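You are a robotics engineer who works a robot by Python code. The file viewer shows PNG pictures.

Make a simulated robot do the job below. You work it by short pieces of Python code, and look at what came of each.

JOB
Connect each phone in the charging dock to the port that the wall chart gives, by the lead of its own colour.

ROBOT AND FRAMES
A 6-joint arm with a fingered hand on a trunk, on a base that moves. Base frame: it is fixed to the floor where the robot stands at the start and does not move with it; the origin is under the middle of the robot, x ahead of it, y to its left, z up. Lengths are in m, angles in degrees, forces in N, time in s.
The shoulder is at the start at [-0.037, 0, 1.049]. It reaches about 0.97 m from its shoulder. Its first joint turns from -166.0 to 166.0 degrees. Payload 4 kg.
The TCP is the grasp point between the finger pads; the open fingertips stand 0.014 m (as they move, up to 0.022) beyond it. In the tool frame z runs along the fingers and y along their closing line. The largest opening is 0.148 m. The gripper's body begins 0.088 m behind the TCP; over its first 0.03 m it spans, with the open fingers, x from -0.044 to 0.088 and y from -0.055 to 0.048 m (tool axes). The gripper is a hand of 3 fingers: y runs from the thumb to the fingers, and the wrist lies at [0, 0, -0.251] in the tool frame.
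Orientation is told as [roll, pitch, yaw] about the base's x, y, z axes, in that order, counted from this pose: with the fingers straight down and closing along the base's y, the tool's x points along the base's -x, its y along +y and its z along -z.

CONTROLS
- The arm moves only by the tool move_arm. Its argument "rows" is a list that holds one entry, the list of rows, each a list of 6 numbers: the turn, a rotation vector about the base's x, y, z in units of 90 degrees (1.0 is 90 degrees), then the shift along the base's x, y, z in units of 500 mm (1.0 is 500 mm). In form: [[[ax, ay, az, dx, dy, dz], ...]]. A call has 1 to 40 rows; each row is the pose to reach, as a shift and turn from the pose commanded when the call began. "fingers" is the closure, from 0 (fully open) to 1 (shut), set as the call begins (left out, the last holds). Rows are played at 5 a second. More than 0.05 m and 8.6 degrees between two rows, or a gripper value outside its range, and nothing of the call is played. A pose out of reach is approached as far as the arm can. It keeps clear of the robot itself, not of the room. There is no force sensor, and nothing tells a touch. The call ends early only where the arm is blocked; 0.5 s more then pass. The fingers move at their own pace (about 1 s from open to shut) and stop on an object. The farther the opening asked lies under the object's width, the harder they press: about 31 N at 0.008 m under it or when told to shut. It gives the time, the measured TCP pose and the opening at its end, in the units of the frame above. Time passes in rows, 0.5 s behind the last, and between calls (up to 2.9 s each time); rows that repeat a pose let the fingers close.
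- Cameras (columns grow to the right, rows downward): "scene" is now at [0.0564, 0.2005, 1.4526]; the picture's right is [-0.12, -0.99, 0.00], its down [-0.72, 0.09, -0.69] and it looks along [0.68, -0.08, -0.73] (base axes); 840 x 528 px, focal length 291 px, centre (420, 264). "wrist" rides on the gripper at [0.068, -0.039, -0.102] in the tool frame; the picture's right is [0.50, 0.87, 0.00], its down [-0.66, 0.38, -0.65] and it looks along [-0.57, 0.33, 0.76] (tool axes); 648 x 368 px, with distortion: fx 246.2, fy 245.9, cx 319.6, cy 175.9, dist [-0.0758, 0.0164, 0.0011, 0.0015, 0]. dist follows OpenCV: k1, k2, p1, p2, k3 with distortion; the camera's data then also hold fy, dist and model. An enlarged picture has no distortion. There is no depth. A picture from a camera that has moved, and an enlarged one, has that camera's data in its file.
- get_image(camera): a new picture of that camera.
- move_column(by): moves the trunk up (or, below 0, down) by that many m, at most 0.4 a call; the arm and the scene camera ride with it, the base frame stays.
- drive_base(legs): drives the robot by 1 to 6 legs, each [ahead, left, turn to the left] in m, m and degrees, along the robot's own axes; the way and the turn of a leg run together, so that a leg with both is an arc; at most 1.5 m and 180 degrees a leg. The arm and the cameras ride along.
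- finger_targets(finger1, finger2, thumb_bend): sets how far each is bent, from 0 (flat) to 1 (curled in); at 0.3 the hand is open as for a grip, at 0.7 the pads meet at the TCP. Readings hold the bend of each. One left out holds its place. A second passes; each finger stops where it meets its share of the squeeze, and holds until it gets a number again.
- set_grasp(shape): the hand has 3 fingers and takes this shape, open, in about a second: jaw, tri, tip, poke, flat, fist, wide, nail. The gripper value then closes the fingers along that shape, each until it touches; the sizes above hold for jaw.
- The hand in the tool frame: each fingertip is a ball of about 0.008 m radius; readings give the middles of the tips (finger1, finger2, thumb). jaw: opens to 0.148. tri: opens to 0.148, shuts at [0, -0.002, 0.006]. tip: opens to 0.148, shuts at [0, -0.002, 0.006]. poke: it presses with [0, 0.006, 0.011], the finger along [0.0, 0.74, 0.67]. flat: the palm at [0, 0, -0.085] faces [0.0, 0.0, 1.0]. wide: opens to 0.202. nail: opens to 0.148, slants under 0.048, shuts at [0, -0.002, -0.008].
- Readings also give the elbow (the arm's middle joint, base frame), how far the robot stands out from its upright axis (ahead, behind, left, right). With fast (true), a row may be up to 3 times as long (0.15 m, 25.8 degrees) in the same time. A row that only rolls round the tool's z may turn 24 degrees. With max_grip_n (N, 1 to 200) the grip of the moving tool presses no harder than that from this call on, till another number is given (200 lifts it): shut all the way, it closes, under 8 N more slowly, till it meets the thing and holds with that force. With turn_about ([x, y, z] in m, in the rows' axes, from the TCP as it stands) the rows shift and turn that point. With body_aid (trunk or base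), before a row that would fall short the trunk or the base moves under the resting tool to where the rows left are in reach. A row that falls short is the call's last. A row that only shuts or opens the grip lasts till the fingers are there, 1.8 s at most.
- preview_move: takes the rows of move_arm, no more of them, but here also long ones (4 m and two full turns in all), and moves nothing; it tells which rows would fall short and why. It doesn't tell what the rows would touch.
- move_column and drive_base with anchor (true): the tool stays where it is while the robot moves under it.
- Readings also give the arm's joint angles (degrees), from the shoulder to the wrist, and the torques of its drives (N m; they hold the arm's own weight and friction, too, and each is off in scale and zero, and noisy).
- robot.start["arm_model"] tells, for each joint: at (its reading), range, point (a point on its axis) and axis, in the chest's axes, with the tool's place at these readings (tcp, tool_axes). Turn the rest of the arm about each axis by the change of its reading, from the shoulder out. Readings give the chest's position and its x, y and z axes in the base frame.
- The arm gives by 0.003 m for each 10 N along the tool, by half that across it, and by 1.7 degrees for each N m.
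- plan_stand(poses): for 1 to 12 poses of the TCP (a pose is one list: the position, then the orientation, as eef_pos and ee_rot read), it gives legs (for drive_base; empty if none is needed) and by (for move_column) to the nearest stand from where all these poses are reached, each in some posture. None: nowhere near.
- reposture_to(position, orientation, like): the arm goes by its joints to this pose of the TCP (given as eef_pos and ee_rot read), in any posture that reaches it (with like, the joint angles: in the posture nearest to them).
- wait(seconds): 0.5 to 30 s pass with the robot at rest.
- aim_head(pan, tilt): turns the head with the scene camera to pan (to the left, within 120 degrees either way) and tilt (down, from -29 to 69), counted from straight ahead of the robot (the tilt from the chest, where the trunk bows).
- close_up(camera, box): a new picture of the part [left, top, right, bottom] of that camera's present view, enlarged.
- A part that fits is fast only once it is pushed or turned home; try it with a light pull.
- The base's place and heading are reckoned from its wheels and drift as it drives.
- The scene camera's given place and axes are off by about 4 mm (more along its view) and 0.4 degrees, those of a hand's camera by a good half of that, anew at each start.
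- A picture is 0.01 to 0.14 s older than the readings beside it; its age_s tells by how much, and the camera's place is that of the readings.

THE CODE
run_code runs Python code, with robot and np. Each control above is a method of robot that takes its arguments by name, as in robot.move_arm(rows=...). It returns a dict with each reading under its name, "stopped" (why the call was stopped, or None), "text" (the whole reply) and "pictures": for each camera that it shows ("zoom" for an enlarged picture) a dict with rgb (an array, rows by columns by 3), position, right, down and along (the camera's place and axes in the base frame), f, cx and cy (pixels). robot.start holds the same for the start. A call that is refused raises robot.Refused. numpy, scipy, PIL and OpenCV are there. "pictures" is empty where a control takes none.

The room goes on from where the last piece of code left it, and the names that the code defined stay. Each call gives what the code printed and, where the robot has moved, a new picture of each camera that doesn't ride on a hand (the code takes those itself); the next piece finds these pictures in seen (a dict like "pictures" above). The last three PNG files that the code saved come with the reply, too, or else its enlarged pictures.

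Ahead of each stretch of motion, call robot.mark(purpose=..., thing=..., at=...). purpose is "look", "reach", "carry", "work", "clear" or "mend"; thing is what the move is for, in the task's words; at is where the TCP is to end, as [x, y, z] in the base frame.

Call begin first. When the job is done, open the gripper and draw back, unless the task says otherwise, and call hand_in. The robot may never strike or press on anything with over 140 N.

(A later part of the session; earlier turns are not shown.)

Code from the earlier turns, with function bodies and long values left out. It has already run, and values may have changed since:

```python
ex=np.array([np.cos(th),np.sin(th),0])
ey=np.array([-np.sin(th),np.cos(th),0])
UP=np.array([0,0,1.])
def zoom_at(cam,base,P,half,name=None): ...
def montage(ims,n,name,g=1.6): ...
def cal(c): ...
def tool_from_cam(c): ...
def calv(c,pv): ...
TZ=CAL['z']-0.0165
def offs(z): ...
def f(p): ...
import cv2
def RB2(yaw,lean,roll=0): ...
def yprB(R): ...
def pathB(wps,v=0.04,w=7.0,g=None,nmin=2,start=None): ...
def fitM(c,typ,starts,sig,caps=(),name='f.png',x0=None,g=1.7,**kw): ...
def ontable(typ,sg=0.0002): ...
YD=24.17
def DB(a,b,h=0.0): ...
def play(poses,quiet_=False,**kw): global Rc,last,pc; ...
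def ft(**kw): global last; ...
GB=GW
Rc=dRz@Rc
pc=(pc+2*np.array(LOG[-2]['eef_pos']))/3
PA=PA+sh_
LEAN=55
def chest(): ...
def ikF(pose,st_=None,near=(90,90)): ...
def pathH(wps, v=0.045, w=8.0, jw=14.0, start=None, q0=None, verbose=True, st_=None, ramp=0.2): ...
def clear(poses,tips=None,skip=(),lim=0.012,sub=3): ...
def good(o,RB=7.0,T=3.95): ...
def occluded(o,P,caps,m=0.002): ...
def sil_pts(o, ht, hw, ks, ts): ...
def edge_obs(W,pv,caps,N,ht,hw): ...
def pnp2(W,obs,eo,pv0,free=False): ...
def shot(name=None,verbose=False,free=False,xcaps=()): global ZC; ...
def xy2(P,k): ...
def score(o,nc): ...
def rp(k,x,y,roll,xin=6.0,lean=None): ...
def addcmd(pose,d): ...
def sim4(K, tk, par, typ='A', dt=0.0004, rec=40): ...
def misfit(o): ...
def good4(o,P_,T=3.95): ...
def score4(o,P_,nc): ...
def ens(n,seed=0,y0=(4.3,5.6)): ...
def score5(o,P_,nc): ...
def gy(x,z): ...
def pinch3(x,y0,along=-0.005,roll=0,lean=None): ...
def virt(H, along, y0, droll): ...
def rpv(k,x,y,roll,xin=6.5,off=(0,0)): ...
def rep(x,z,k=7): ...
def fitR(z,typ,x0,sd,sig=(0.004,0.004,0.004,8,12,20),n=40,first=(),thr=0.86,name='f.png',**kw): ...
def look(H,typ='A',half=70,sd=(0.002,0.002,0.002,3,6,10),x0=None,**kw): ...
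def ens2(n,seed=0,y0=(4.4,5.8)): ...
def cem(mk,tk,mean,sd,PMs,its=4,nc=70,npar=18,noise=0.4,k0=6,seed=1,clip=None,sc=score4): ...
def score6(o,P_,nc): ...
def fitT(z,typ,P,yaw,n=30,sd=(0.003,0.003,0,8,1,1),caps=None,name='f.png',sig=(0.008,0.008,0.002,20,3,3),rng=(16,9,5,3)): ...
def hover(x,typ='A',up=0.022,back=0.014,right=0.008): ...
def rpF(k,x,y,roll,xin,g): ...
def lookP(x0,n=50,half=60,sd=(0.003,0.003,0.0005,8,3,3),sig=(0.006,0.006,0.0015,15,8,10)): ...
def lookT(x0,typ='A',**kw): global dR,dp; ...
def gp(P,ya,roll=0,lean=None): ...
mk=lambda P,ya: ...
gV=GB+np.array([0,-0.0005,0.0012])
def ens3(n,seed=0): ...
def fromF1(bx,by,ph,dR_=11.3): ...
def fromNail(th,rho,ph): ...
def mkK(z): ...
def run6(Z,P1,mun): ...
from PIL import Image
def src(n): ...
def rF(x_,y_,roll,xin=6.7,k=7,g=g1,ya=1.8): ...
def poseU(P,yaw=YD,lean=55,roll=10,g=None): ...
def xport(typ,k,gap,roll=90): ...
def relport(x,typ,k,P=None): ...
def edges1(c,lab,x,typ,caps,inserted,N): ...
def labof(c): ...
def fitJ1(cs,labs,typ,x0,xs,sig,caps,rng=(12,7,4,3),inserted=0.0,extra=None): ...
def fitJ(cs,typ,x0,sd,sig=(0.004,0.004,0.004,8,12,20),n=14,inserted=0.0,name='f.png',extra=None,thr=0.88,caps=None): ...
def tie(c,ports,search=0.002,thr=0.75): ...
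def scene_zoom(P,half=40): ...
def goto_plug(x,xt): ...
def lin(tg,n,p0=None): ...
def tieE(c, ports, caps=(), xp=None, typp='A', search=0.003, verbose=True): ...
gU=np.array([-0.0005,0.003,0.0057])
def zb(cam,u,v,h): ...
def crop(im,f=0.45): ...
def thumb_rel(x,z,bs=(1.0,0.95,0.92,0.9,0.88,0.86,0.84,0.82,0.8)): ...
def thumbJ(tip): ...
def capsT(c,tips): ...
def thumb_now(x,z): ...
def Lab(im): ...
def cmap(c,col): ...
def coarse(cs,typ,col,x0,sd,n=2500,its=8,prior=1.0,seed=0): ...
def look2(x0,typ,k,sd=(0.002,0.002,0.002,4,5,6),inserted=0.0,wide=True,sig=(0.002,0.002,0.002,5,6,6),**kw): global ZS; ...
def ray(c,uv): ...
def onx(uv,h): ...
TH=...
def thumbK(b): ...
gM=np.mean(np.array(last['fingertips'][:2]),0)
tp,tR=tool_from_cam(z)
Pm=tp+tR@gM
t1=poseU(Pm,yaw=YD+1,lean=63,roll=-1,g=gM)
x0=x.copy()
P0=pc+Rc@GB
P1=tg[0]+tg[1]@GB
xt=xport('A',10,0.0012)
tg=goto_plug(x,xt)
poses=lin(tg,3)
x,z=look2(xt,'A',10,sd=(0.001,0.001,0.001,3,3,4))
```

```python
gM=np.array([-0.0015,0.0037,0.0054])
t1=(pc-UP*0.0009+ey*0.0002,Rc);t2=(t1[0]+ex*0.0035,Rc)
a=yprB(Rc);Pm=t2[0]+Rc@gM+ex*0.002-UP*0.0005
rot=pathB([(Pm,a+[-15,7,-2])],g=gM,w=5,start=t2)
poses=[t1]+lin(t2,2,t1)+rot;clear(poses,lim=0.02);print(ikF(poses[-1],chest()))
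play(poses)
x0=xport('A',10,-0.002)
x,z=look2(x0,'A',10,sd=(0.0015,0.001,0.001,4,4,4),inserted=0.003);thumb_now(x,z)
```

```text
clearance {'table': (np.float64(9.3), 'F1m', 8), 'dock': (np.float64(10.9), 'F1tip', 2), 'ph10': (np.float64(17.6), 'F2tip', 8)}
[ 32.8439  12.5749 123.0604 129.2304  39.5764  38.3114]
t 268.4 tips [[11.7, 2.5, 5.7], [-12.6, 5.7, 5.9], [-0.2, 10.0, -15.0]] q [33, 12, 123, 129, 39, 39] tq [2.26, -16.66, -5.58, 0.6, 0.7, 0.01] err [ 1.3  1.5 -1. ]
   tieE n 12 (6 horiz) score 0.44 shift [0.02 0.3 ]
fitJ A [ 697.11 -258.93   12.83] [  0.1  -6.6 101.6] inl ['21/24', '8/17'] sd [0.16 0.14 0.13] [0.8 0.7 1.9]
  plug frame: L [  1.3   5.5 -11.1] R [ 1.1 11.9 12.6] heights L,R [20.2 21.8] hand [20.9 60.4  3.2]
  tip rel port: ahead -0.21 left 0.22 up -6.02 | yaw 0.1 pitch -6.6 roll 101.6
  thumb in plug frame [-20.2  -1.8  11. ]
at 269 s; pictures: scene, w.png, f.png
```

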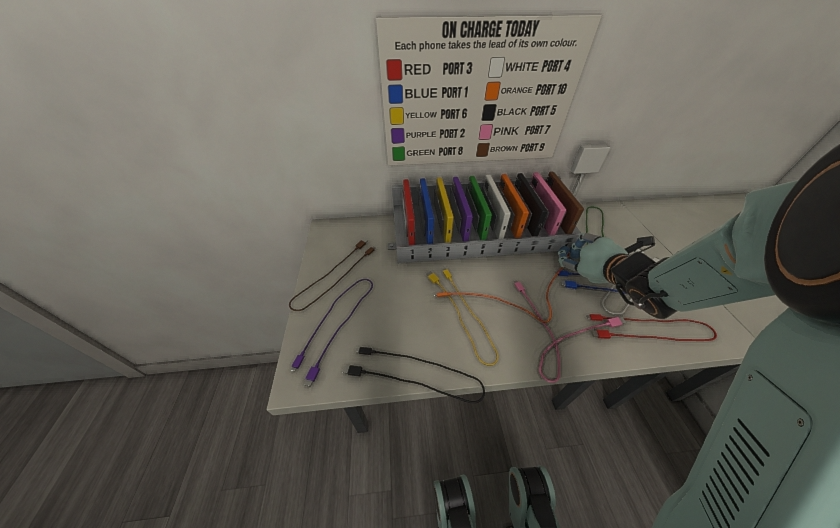

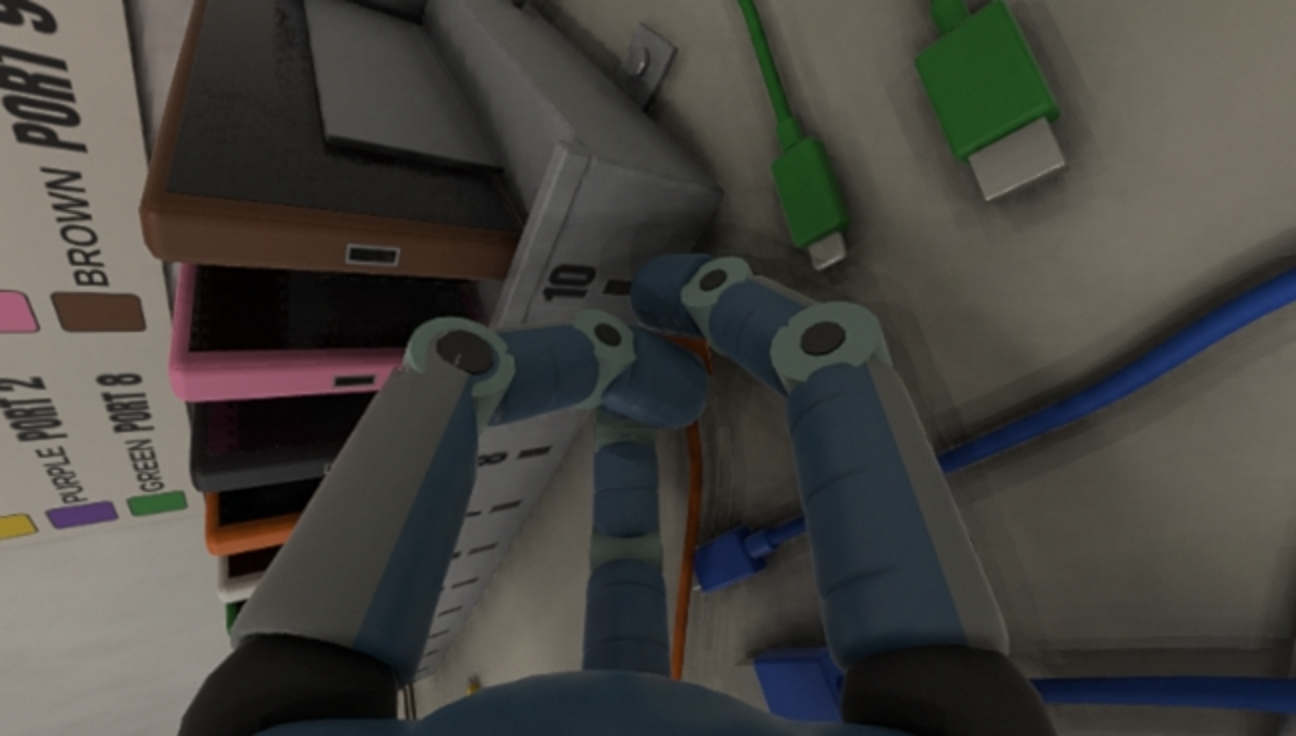

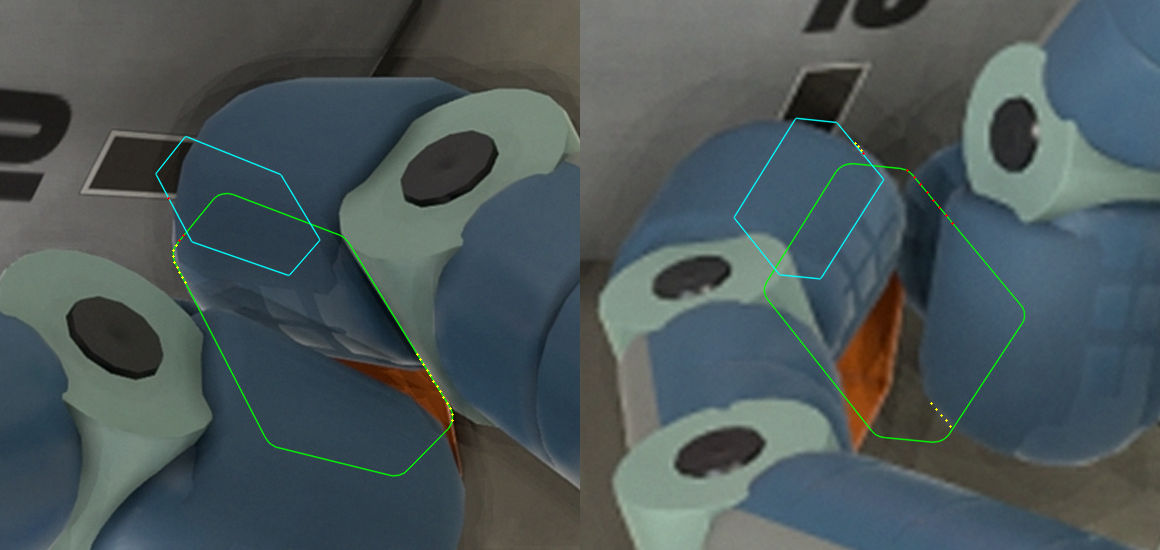

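```python
zs=scene_zoom(PA[9]-ex*0.035,34);Wp=cal(robot.get_image(camera='wrist')['pictures']['wrist']);zw=cal(zoom_at('wrist',Wp,PA[9]-ex*0.03-UP*0.01,90))
montage([zs['rgb'],cv2.resize(zw['rgb'],(920,528))],2,'a.png',2.0)
```

```text
at 269 s; pictures: a.png
```

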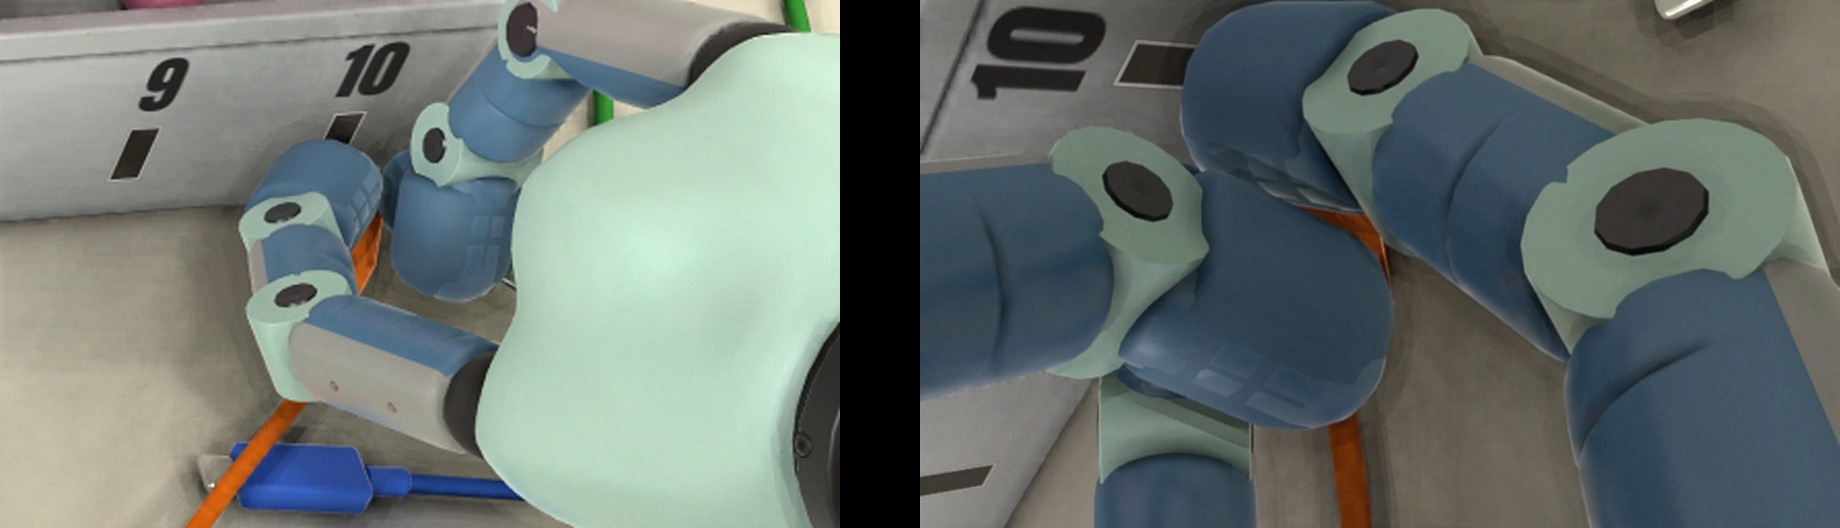

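```python
t1=(pc+UP*0.020-ex*0.012,RB2(YD-3,52,0));t1=(pc+Rc@GB+UP*0.020-ex*0.012-t1[1]@GB,t1[1])
poses=lin(t1,3);clear(poses,lim=0.02)
robot.mark(purpose='mend',thing='orange lead, dock plug',at=t1[0].tolist())
play(poses)
ft(finger1=0.64,finger2=0.64,thumb_bend=1.0)
W,pv=shot(verbose=True);Image.fromarray(W['rgb']).resize((1296,736),Image.BICUBIC).save('w.png')
S=cal(robot.get_image(camera='scene')['pictures']['scene']);zs=cal(zoom_at('scene',S,DB(0.58,-0.2),110));Image.fromarray(np.clip(zs['rgb']*1.4,0,255).astype(np.uint8)).resize((1680,1056),Image.BICUBIC).save('s.png')
```

```text
clearance {'table': (np.float64(11.2), 'F1m', 0), 'dock': (np.float64(12.5), 'F2tip', 0), 'ph10': (np.float64(19.1), 'F2tip', 0)}
t 270.1 tips [[8.9, 4.4, 6.2], [-9.7, 5.6, 4.3], [0.4, 13.0, -14.9]] q [33, 7, 120, 109, 28, 57] tq [2.34, -15.21, -6.8, 0.41, 0.45, 0.15] err [ 0.1 -0.4 -0.5]
t 271.4 bend [0.64, 0.64, 1.0] tips [[16.1, 9.1, 6.5], [-17.5, 8.9, 5.6], [0.5, 27.5, -32.5]] 
pnp ['C9', 'C10'] edges 0 rms [0. 0.] pv [ 0.5 -0.1  0.1] [ 0.01 -0.03 -0.02] 
at 271 s; pictures: scene, w.png, s.png
```

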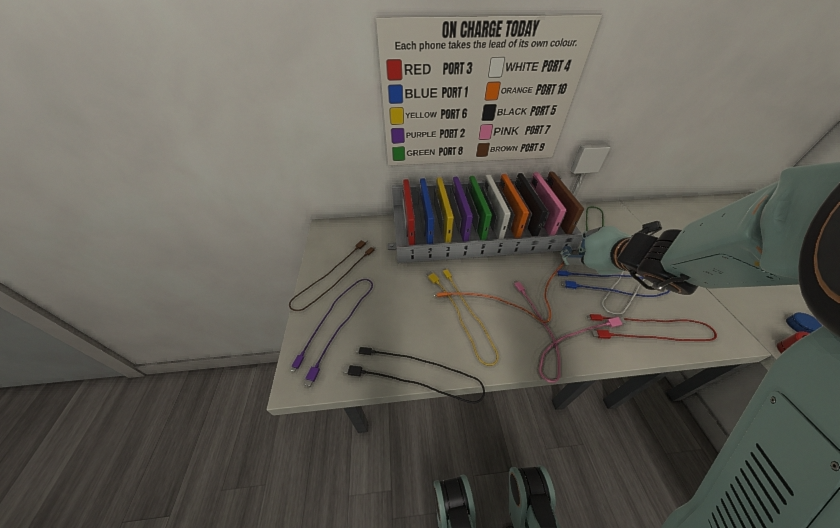

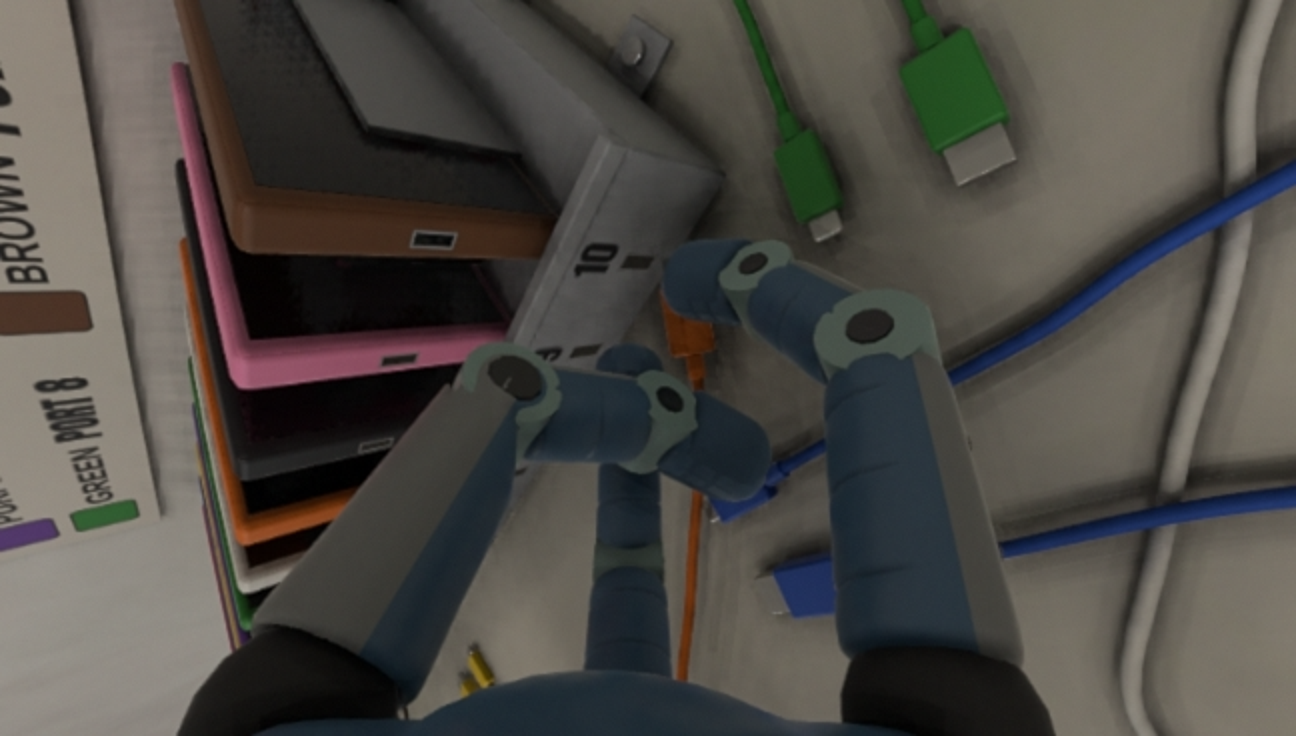

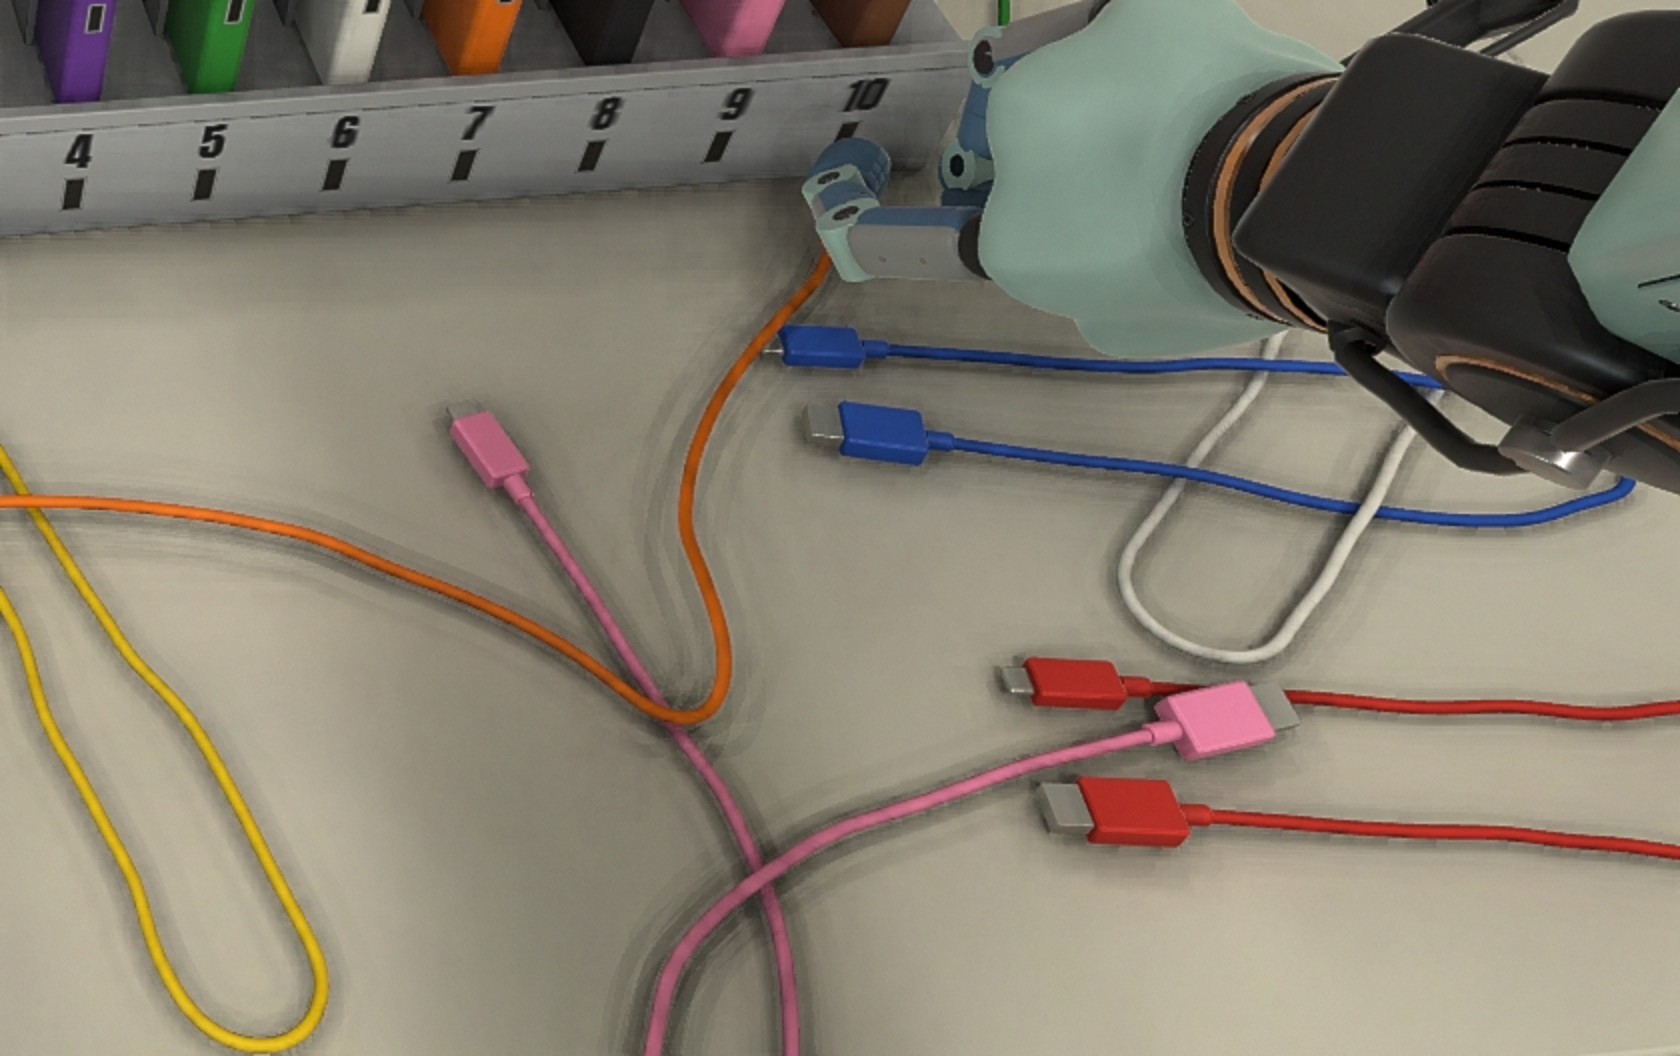

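```python
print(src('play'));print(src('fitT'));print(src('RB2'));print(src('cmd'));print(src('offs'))
W=robot.get_image(camera='wrist')['pictures']['wrist'];Image.fromarray(W['rgb']).resize((1296,736),Image.BICUBIC).save('w.png')
S=robot.get_image(camera='scene')['pictures']['scene'];Image.fromarray(S['rgb']).resize((1680,1056),Image.BICUBIC).save('s.png')
z=zoom_at('wrist',W,DB(0.69,-0.255,0.005),70);Image.fromarray(z['rgb']).save('z.png')
print({k:v for k,v in last.items() if k not in('pictures','text')})
print(GB,gU,gV,LEAN)
```

```text
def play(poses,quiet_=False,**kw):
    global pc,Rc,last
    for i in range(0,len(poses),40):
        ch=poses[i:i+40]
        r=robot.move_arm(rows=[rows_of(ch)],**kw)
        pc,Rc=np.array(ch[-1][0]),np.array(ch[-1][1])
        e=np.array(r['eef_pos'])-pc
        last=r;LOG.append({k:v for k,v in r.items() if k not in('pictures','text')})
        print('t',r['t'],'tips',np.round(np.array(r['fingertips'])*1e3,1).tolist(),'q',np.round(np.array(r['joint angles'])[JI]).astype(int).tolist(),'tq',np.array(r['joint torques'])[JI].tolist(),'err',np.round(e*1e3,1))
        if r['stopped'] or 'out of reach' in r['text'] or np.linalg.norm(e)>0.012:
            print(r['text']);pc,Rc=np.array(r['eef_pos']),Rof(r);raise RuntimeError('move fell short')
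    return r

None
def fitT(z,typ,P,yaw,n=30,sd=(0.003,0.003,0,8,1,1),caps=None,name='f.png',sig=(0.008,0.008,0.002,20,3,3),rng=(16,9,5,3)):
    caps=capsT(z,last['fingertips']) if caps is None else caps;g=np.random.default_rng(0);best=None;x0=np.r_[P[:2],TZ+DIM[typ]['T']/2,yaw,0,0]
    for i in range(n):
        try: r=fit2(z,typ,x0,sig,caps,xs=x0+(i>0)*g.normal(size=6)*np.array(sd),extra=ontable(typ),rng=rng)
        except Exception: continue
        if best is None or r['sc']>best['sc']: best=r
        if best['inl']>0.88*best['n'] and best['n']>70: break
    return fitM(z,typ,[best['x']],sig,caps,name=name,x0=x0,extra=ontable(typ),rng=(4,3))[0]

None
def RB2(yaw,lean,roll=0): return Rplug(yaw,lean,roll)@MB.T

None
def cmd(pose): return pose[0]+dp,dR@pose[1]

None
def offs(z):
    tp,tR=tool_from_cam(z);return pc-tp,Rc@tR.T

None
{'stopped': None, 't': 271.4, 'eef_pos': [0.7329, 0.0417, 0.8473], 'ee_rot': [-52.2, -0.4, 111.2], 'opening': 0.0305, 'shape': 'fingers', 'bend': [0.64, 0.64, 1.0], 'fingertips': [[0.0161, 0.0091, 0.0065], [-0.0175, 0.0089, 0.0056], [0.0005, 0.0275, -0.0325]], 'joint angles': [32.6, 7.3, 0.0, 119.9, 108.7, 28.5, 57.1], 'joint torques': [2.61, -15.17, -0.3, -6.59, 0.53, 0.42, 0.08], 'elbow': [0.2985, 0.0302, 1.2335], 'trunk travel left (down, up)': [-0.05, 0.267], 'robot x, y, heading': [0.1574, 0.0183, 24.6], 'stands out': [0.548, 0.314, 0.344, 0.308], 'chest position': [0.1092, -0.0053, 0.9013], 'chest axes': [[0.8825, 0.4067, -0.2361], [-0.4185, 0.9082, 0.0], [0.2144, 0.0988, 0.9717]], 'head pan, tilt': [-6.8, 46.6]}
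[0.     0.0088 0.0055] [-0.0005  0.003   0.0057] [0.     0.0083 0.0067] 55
at 271 s; pictures: w.png, s.png, z.png
```

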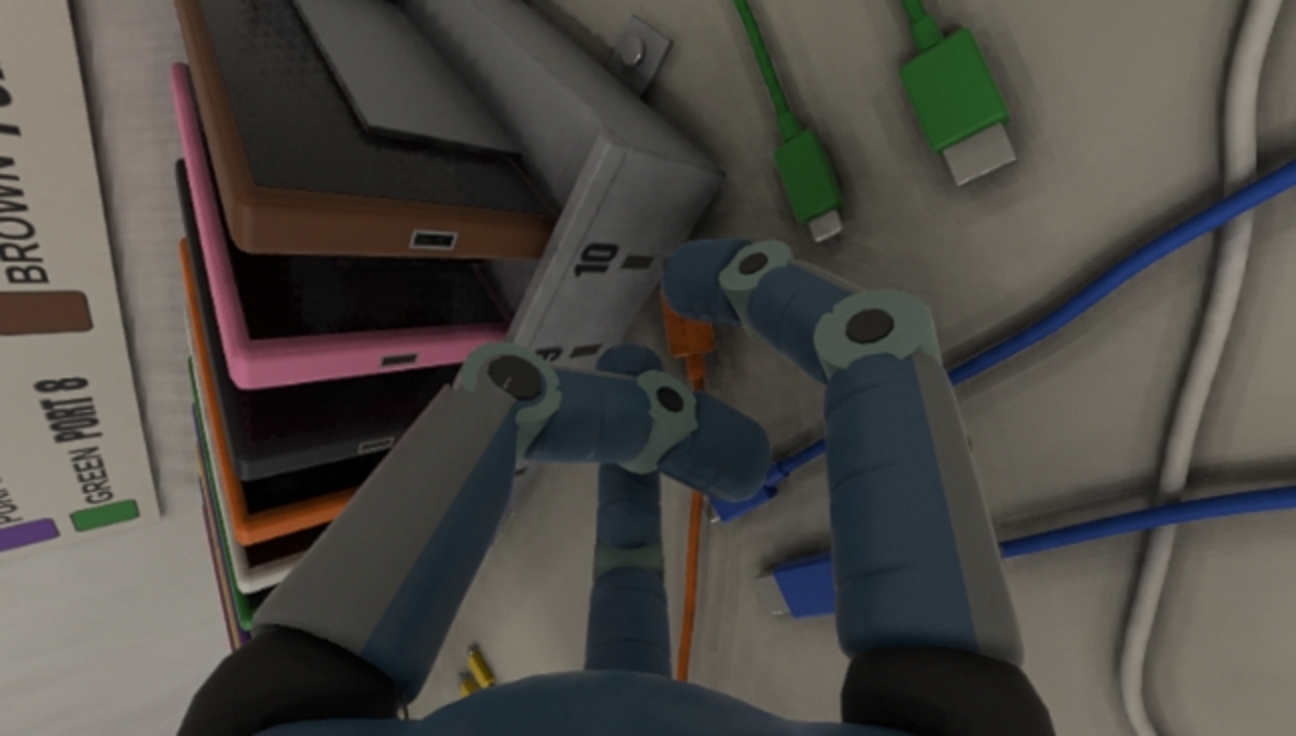

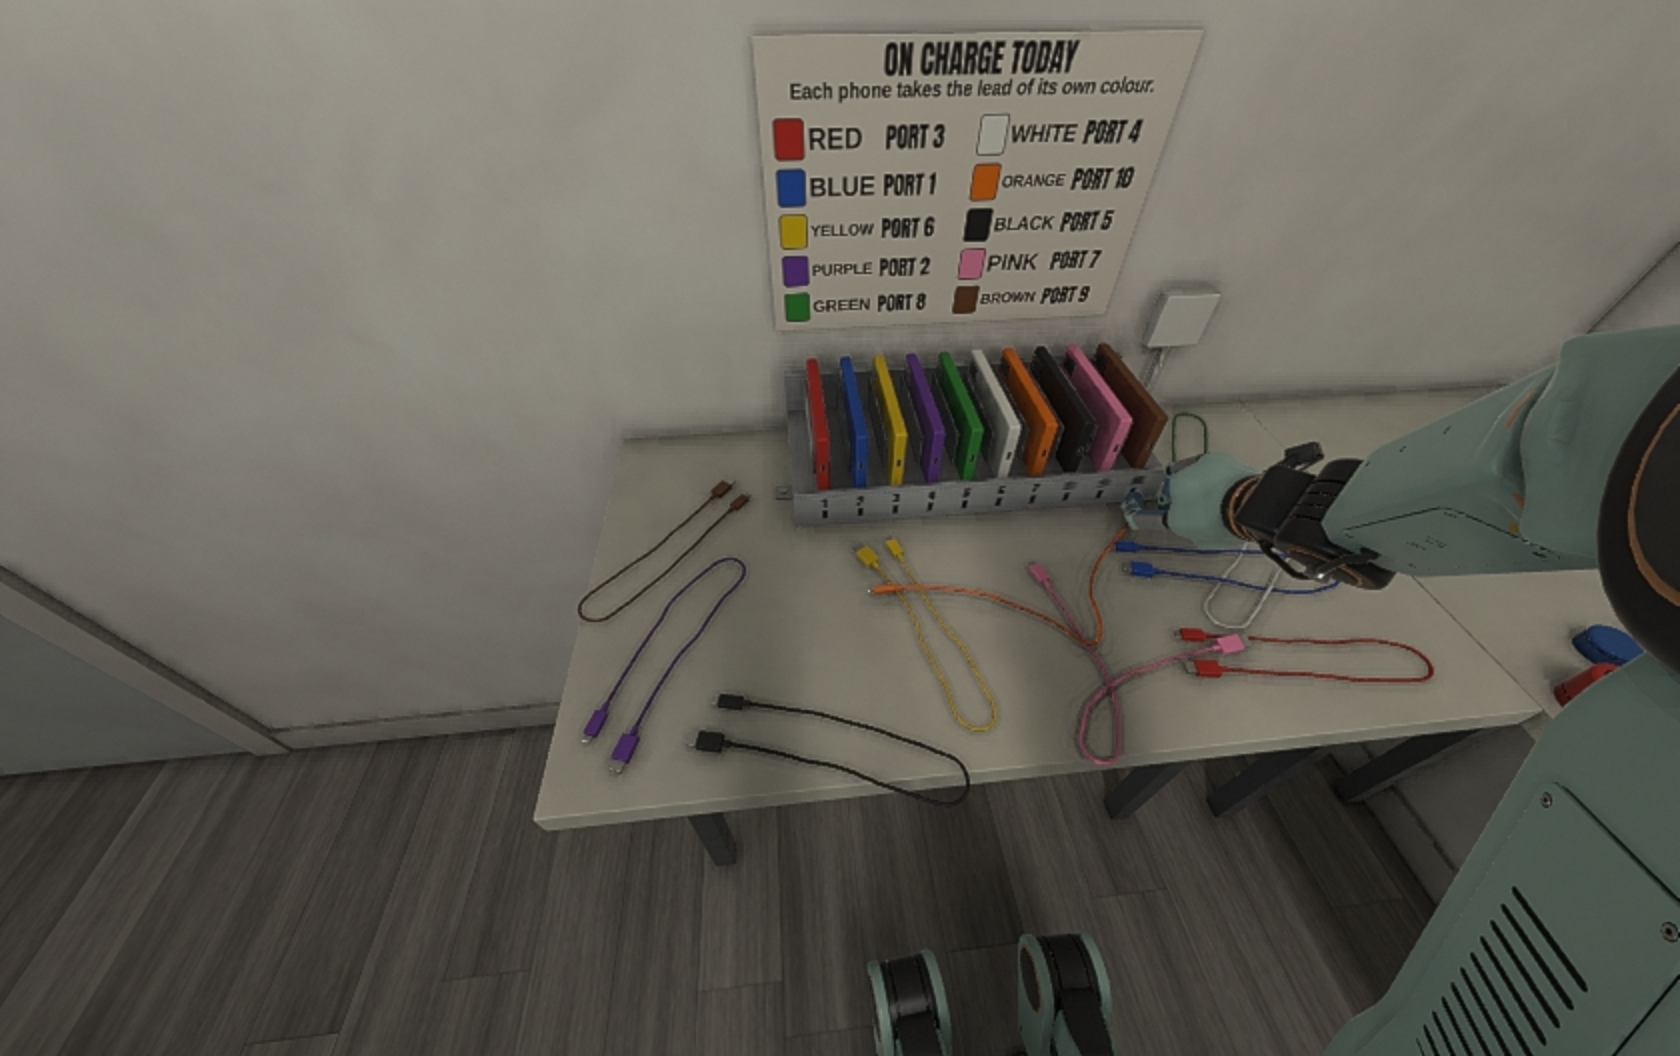

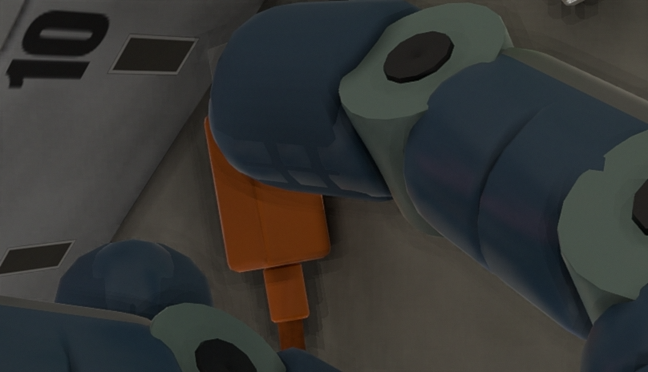

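```python
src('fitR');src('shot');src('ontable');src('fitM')
W,pv=shot(verbose=True);Wc=calv(W,pv);z=calv(zoom_at('wrist',Wc,DB(0.695,-0.255,0.005),70),pv)
for roll,h in((90,0.0075),(0,0.004)):
    x0=np.r_[DB(0.695,-0.255,h),YD-40,0,roll]
    x1=coarse([z],'A','orange',x0,(0.008,0.008,0.0003,15,0.5,0.5))
    print(roll,np.round([x1[:3]@ex*1e3,x1[:3]@ey*1e3,(x1[2]-TZ)*1e3,x1[3]-YD,x1[4],x1[5]],1))
```

```text
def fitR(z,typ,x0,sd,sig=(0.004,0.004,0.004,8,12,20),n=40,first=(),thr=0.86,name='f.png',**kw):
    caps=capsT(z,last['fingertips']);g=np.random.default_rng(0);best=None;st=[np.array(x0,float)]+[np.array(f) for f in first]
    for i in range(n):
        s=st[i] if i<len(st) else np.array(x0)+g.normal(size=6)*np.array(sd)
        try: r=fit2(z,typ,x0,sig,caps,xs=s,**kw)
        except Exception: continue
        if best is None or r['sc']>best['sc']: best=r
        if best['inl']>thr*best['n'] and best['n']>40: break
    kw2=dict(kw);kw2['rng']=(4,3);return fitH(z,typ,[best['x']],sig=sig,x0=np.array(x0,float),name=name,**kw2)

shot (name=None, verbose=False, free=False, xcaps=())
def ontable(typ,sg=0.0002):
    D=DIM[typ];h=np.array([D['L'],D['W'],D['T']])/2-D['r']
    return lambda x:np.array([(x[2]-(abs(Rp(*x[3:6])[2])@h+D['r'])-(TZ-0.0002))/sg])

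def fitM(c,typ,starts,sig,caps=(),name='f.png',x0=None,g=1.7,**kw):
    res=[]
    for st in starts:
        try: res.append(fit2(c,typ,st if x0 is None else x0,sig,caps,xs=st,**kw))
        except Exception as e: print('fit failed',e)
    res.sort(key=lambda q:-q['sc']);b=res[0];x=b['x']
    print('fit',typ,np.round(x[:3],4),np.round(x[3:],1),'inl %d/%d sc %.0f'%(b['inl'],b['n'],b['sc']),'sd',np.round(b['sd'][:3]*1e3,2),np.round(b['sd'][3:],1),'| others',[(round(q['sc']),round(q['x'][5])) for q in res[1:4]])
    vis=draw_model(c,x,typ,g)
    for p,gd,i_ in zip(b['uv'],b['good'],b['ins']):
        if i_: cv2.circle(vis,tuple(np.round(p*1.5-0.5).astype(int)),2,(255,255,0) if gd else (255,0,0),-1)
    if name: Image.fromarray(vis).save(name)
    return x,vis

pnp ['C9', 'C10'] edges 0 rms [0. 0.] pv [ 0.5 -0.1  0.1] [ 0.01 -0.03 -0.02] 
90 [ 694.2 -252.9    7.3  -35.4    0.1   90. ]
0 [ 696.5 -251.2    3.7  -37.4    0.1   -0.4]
at 271 s; pictures: 1627_zoom.png, 1628_zoom.png, 1629_zoom.png
```

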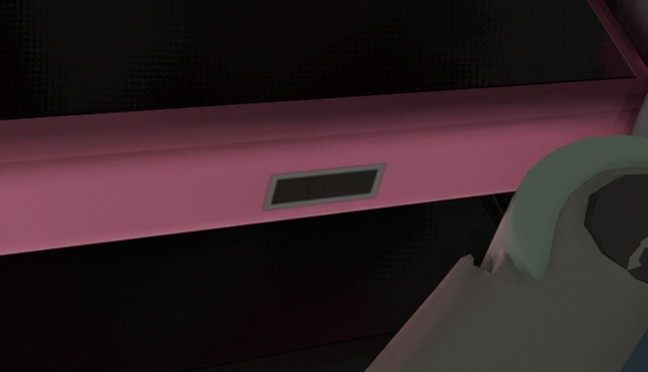

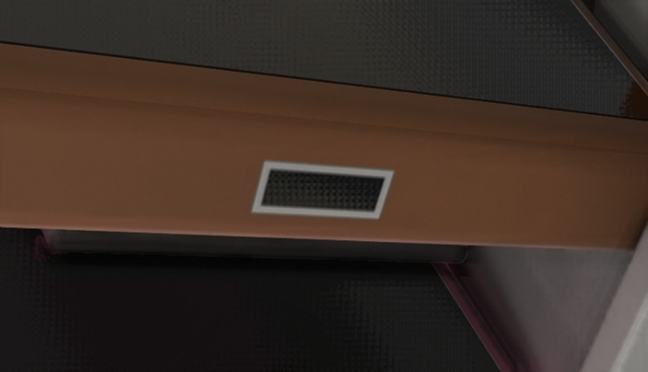

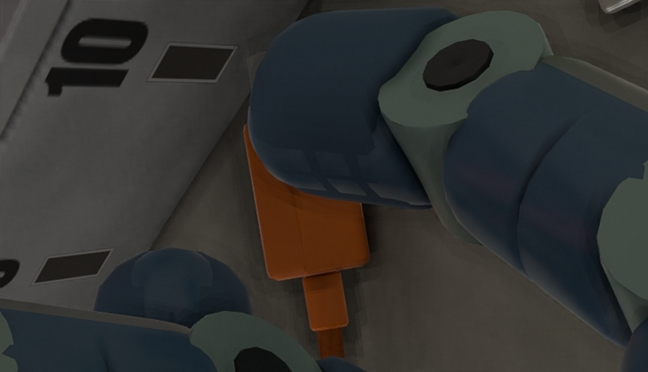

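```python
vs=[]
for roll,P,yw in((90,DB(0.6942,-0.2529,0.0073),-35.4),(0,DB(0.6965,-0.2512,0.0037),-37.4)):
    x0=np.r_[P,YD+yw,0,roll];caps=capsT(z,last['fingertips'])
    g=np.random.default_rng(0)
    x,vis=fitM(z,'A',[x0]+[x0+g.normal(size=6)*[0.001,0.001,0,3,0,0] for i in range(10)],(0.004,0.004,0.002,10,3,3),caps,name=None,x0=x0,extra=ontable('A',0.0005))
    vs.append(vis);print(np.round([x[:3]@ex*1e3,x[:3]@ey*1e3,(x[2]-TZ)*1e3,x[3]-YD,x[4],x[5]],1))
Image.fromarray(np.vstack(vs)).save('f.png')
```

```text
fit A [0.7379 0.0526 0.8069] [-12.9   0.4  90.1] inl 81/82 sc 76 sd [0.08 0.32 0.41] [0.5 0.4 0.7] | others [(76, 90), (76, 90), (76, 90)]
[ 694.7 -254.     7.7  -37.1    0.4   90.1]
fit A [0.7385 0.0554 0.8037] [-11.8  -0.  -10.9] inl 57/69 sc 33 sd [0.1  0.43 0.54] [0.7 1.1 1.6] | others [(32, -11), (32, -11), (32, -11)]
[ 696.4 -251.8    4.5  -35.9   -0.   -10.9]
at 271 s; pictures: f.png
```

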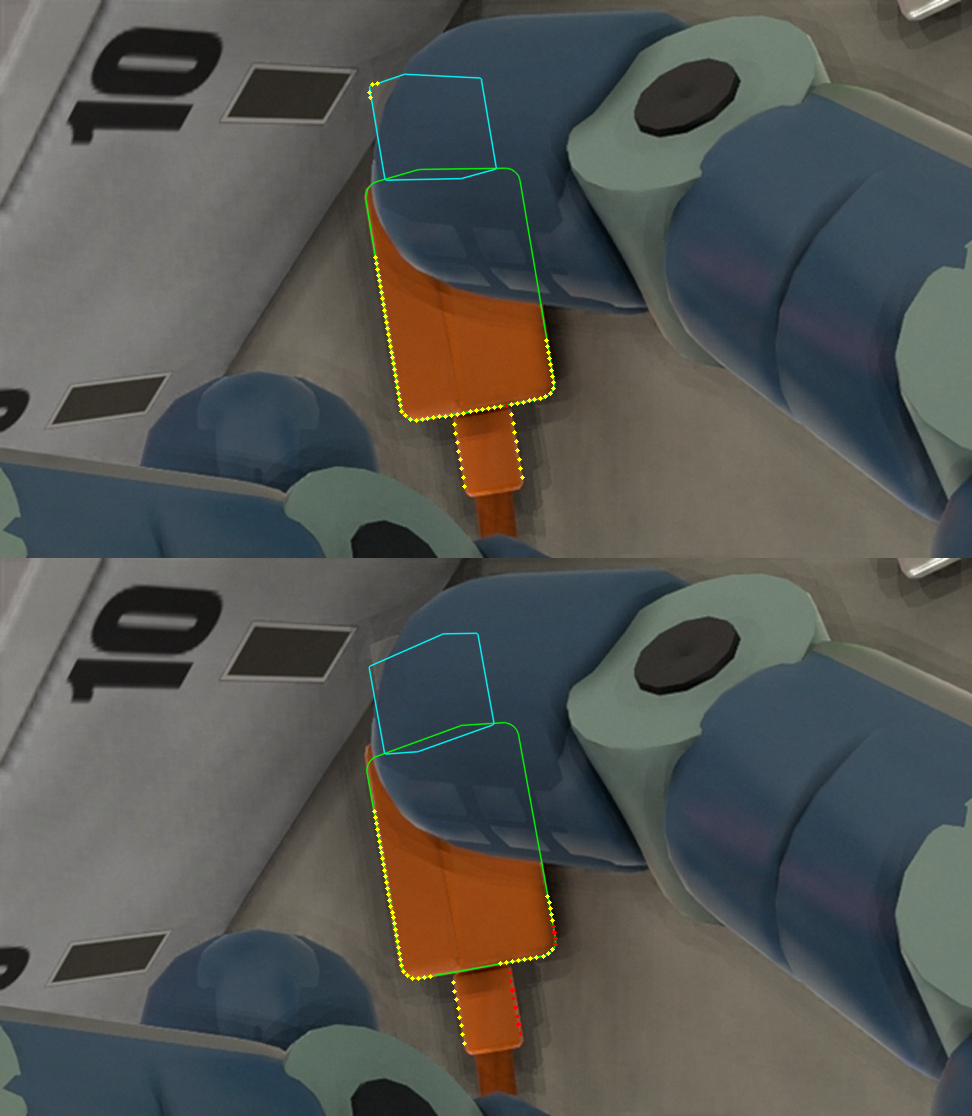

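```python
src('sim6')
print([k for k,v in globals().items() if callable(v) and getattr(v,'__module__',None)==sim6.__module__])
print(TH)
```

```text
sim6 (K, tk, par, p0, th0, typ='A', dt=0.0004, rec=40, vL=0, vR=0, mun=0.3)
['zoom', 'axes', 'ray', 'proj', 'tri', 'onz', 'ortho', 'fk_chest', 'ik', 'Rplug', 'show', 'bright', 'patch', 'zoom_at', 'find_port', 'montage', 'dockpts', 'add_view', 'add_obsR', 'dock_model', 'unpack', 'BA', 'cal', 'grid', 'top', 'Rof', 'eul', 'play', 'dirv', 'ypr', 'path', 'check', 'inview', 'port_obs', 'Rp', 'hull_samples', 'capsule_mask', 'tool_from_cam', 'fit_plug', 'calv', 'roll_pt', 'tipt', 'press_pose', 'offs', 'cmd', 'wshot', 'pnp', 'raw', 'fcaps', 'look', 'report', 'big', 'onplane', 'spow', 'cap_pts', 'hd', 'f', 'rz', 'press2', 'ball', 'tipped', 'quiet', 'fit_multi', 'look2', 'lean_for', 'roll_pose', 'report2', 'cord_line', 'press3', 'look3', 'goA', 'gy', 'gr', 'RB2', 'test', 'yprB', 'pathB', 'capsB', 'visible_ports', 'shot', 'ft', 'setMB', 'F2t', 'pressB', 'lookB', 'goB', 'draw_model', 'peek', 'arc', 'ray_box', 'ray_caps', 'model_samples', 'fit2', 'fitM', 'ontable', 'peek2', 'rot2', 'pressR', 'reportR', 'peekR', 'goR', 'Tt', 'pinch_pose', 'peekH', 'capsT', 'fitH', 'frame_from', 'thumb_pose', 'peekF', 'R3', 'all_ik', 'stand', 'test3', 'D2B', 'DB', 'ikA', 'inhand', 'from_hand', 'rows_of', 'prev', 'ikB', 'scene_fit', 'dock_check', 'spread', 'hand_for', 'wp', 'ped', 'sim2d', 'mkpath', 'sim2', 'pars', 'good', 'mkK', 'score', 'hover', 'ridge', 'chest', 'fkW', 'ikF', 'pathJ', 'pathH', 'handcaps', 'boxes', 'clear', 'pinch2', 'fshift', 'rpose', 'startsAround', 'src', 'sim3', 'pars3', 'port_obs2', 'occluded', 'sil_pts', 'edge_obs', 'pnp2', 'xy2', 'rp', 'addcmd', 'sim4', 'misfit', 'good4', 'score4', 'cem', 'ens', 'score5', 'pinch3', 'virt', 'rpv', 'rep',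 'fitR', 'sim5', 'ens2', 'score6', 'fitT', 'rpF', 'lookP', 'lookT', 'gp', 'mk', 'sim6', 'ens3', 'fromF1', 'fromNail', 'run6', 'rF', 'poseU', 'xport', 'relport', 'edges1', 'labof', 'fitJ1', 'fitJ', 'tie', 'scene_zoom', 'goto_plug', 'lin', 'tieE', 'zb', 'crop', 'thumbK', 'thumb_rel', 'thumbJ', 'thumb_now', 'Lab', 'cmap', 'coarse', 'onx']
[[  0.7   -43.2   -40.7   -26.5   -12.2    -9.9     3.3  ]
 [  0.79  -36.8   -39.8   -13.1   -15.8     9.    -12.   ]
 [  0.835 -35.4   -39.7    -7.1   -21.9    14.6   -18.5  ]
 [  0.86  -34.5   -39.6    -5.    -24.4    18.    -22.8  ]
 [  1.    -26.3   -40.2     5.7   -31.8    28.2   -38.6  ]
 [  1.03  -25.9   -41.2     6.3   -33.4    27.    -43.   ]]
at 271 s; pictures: none, as the robot has not moved
```

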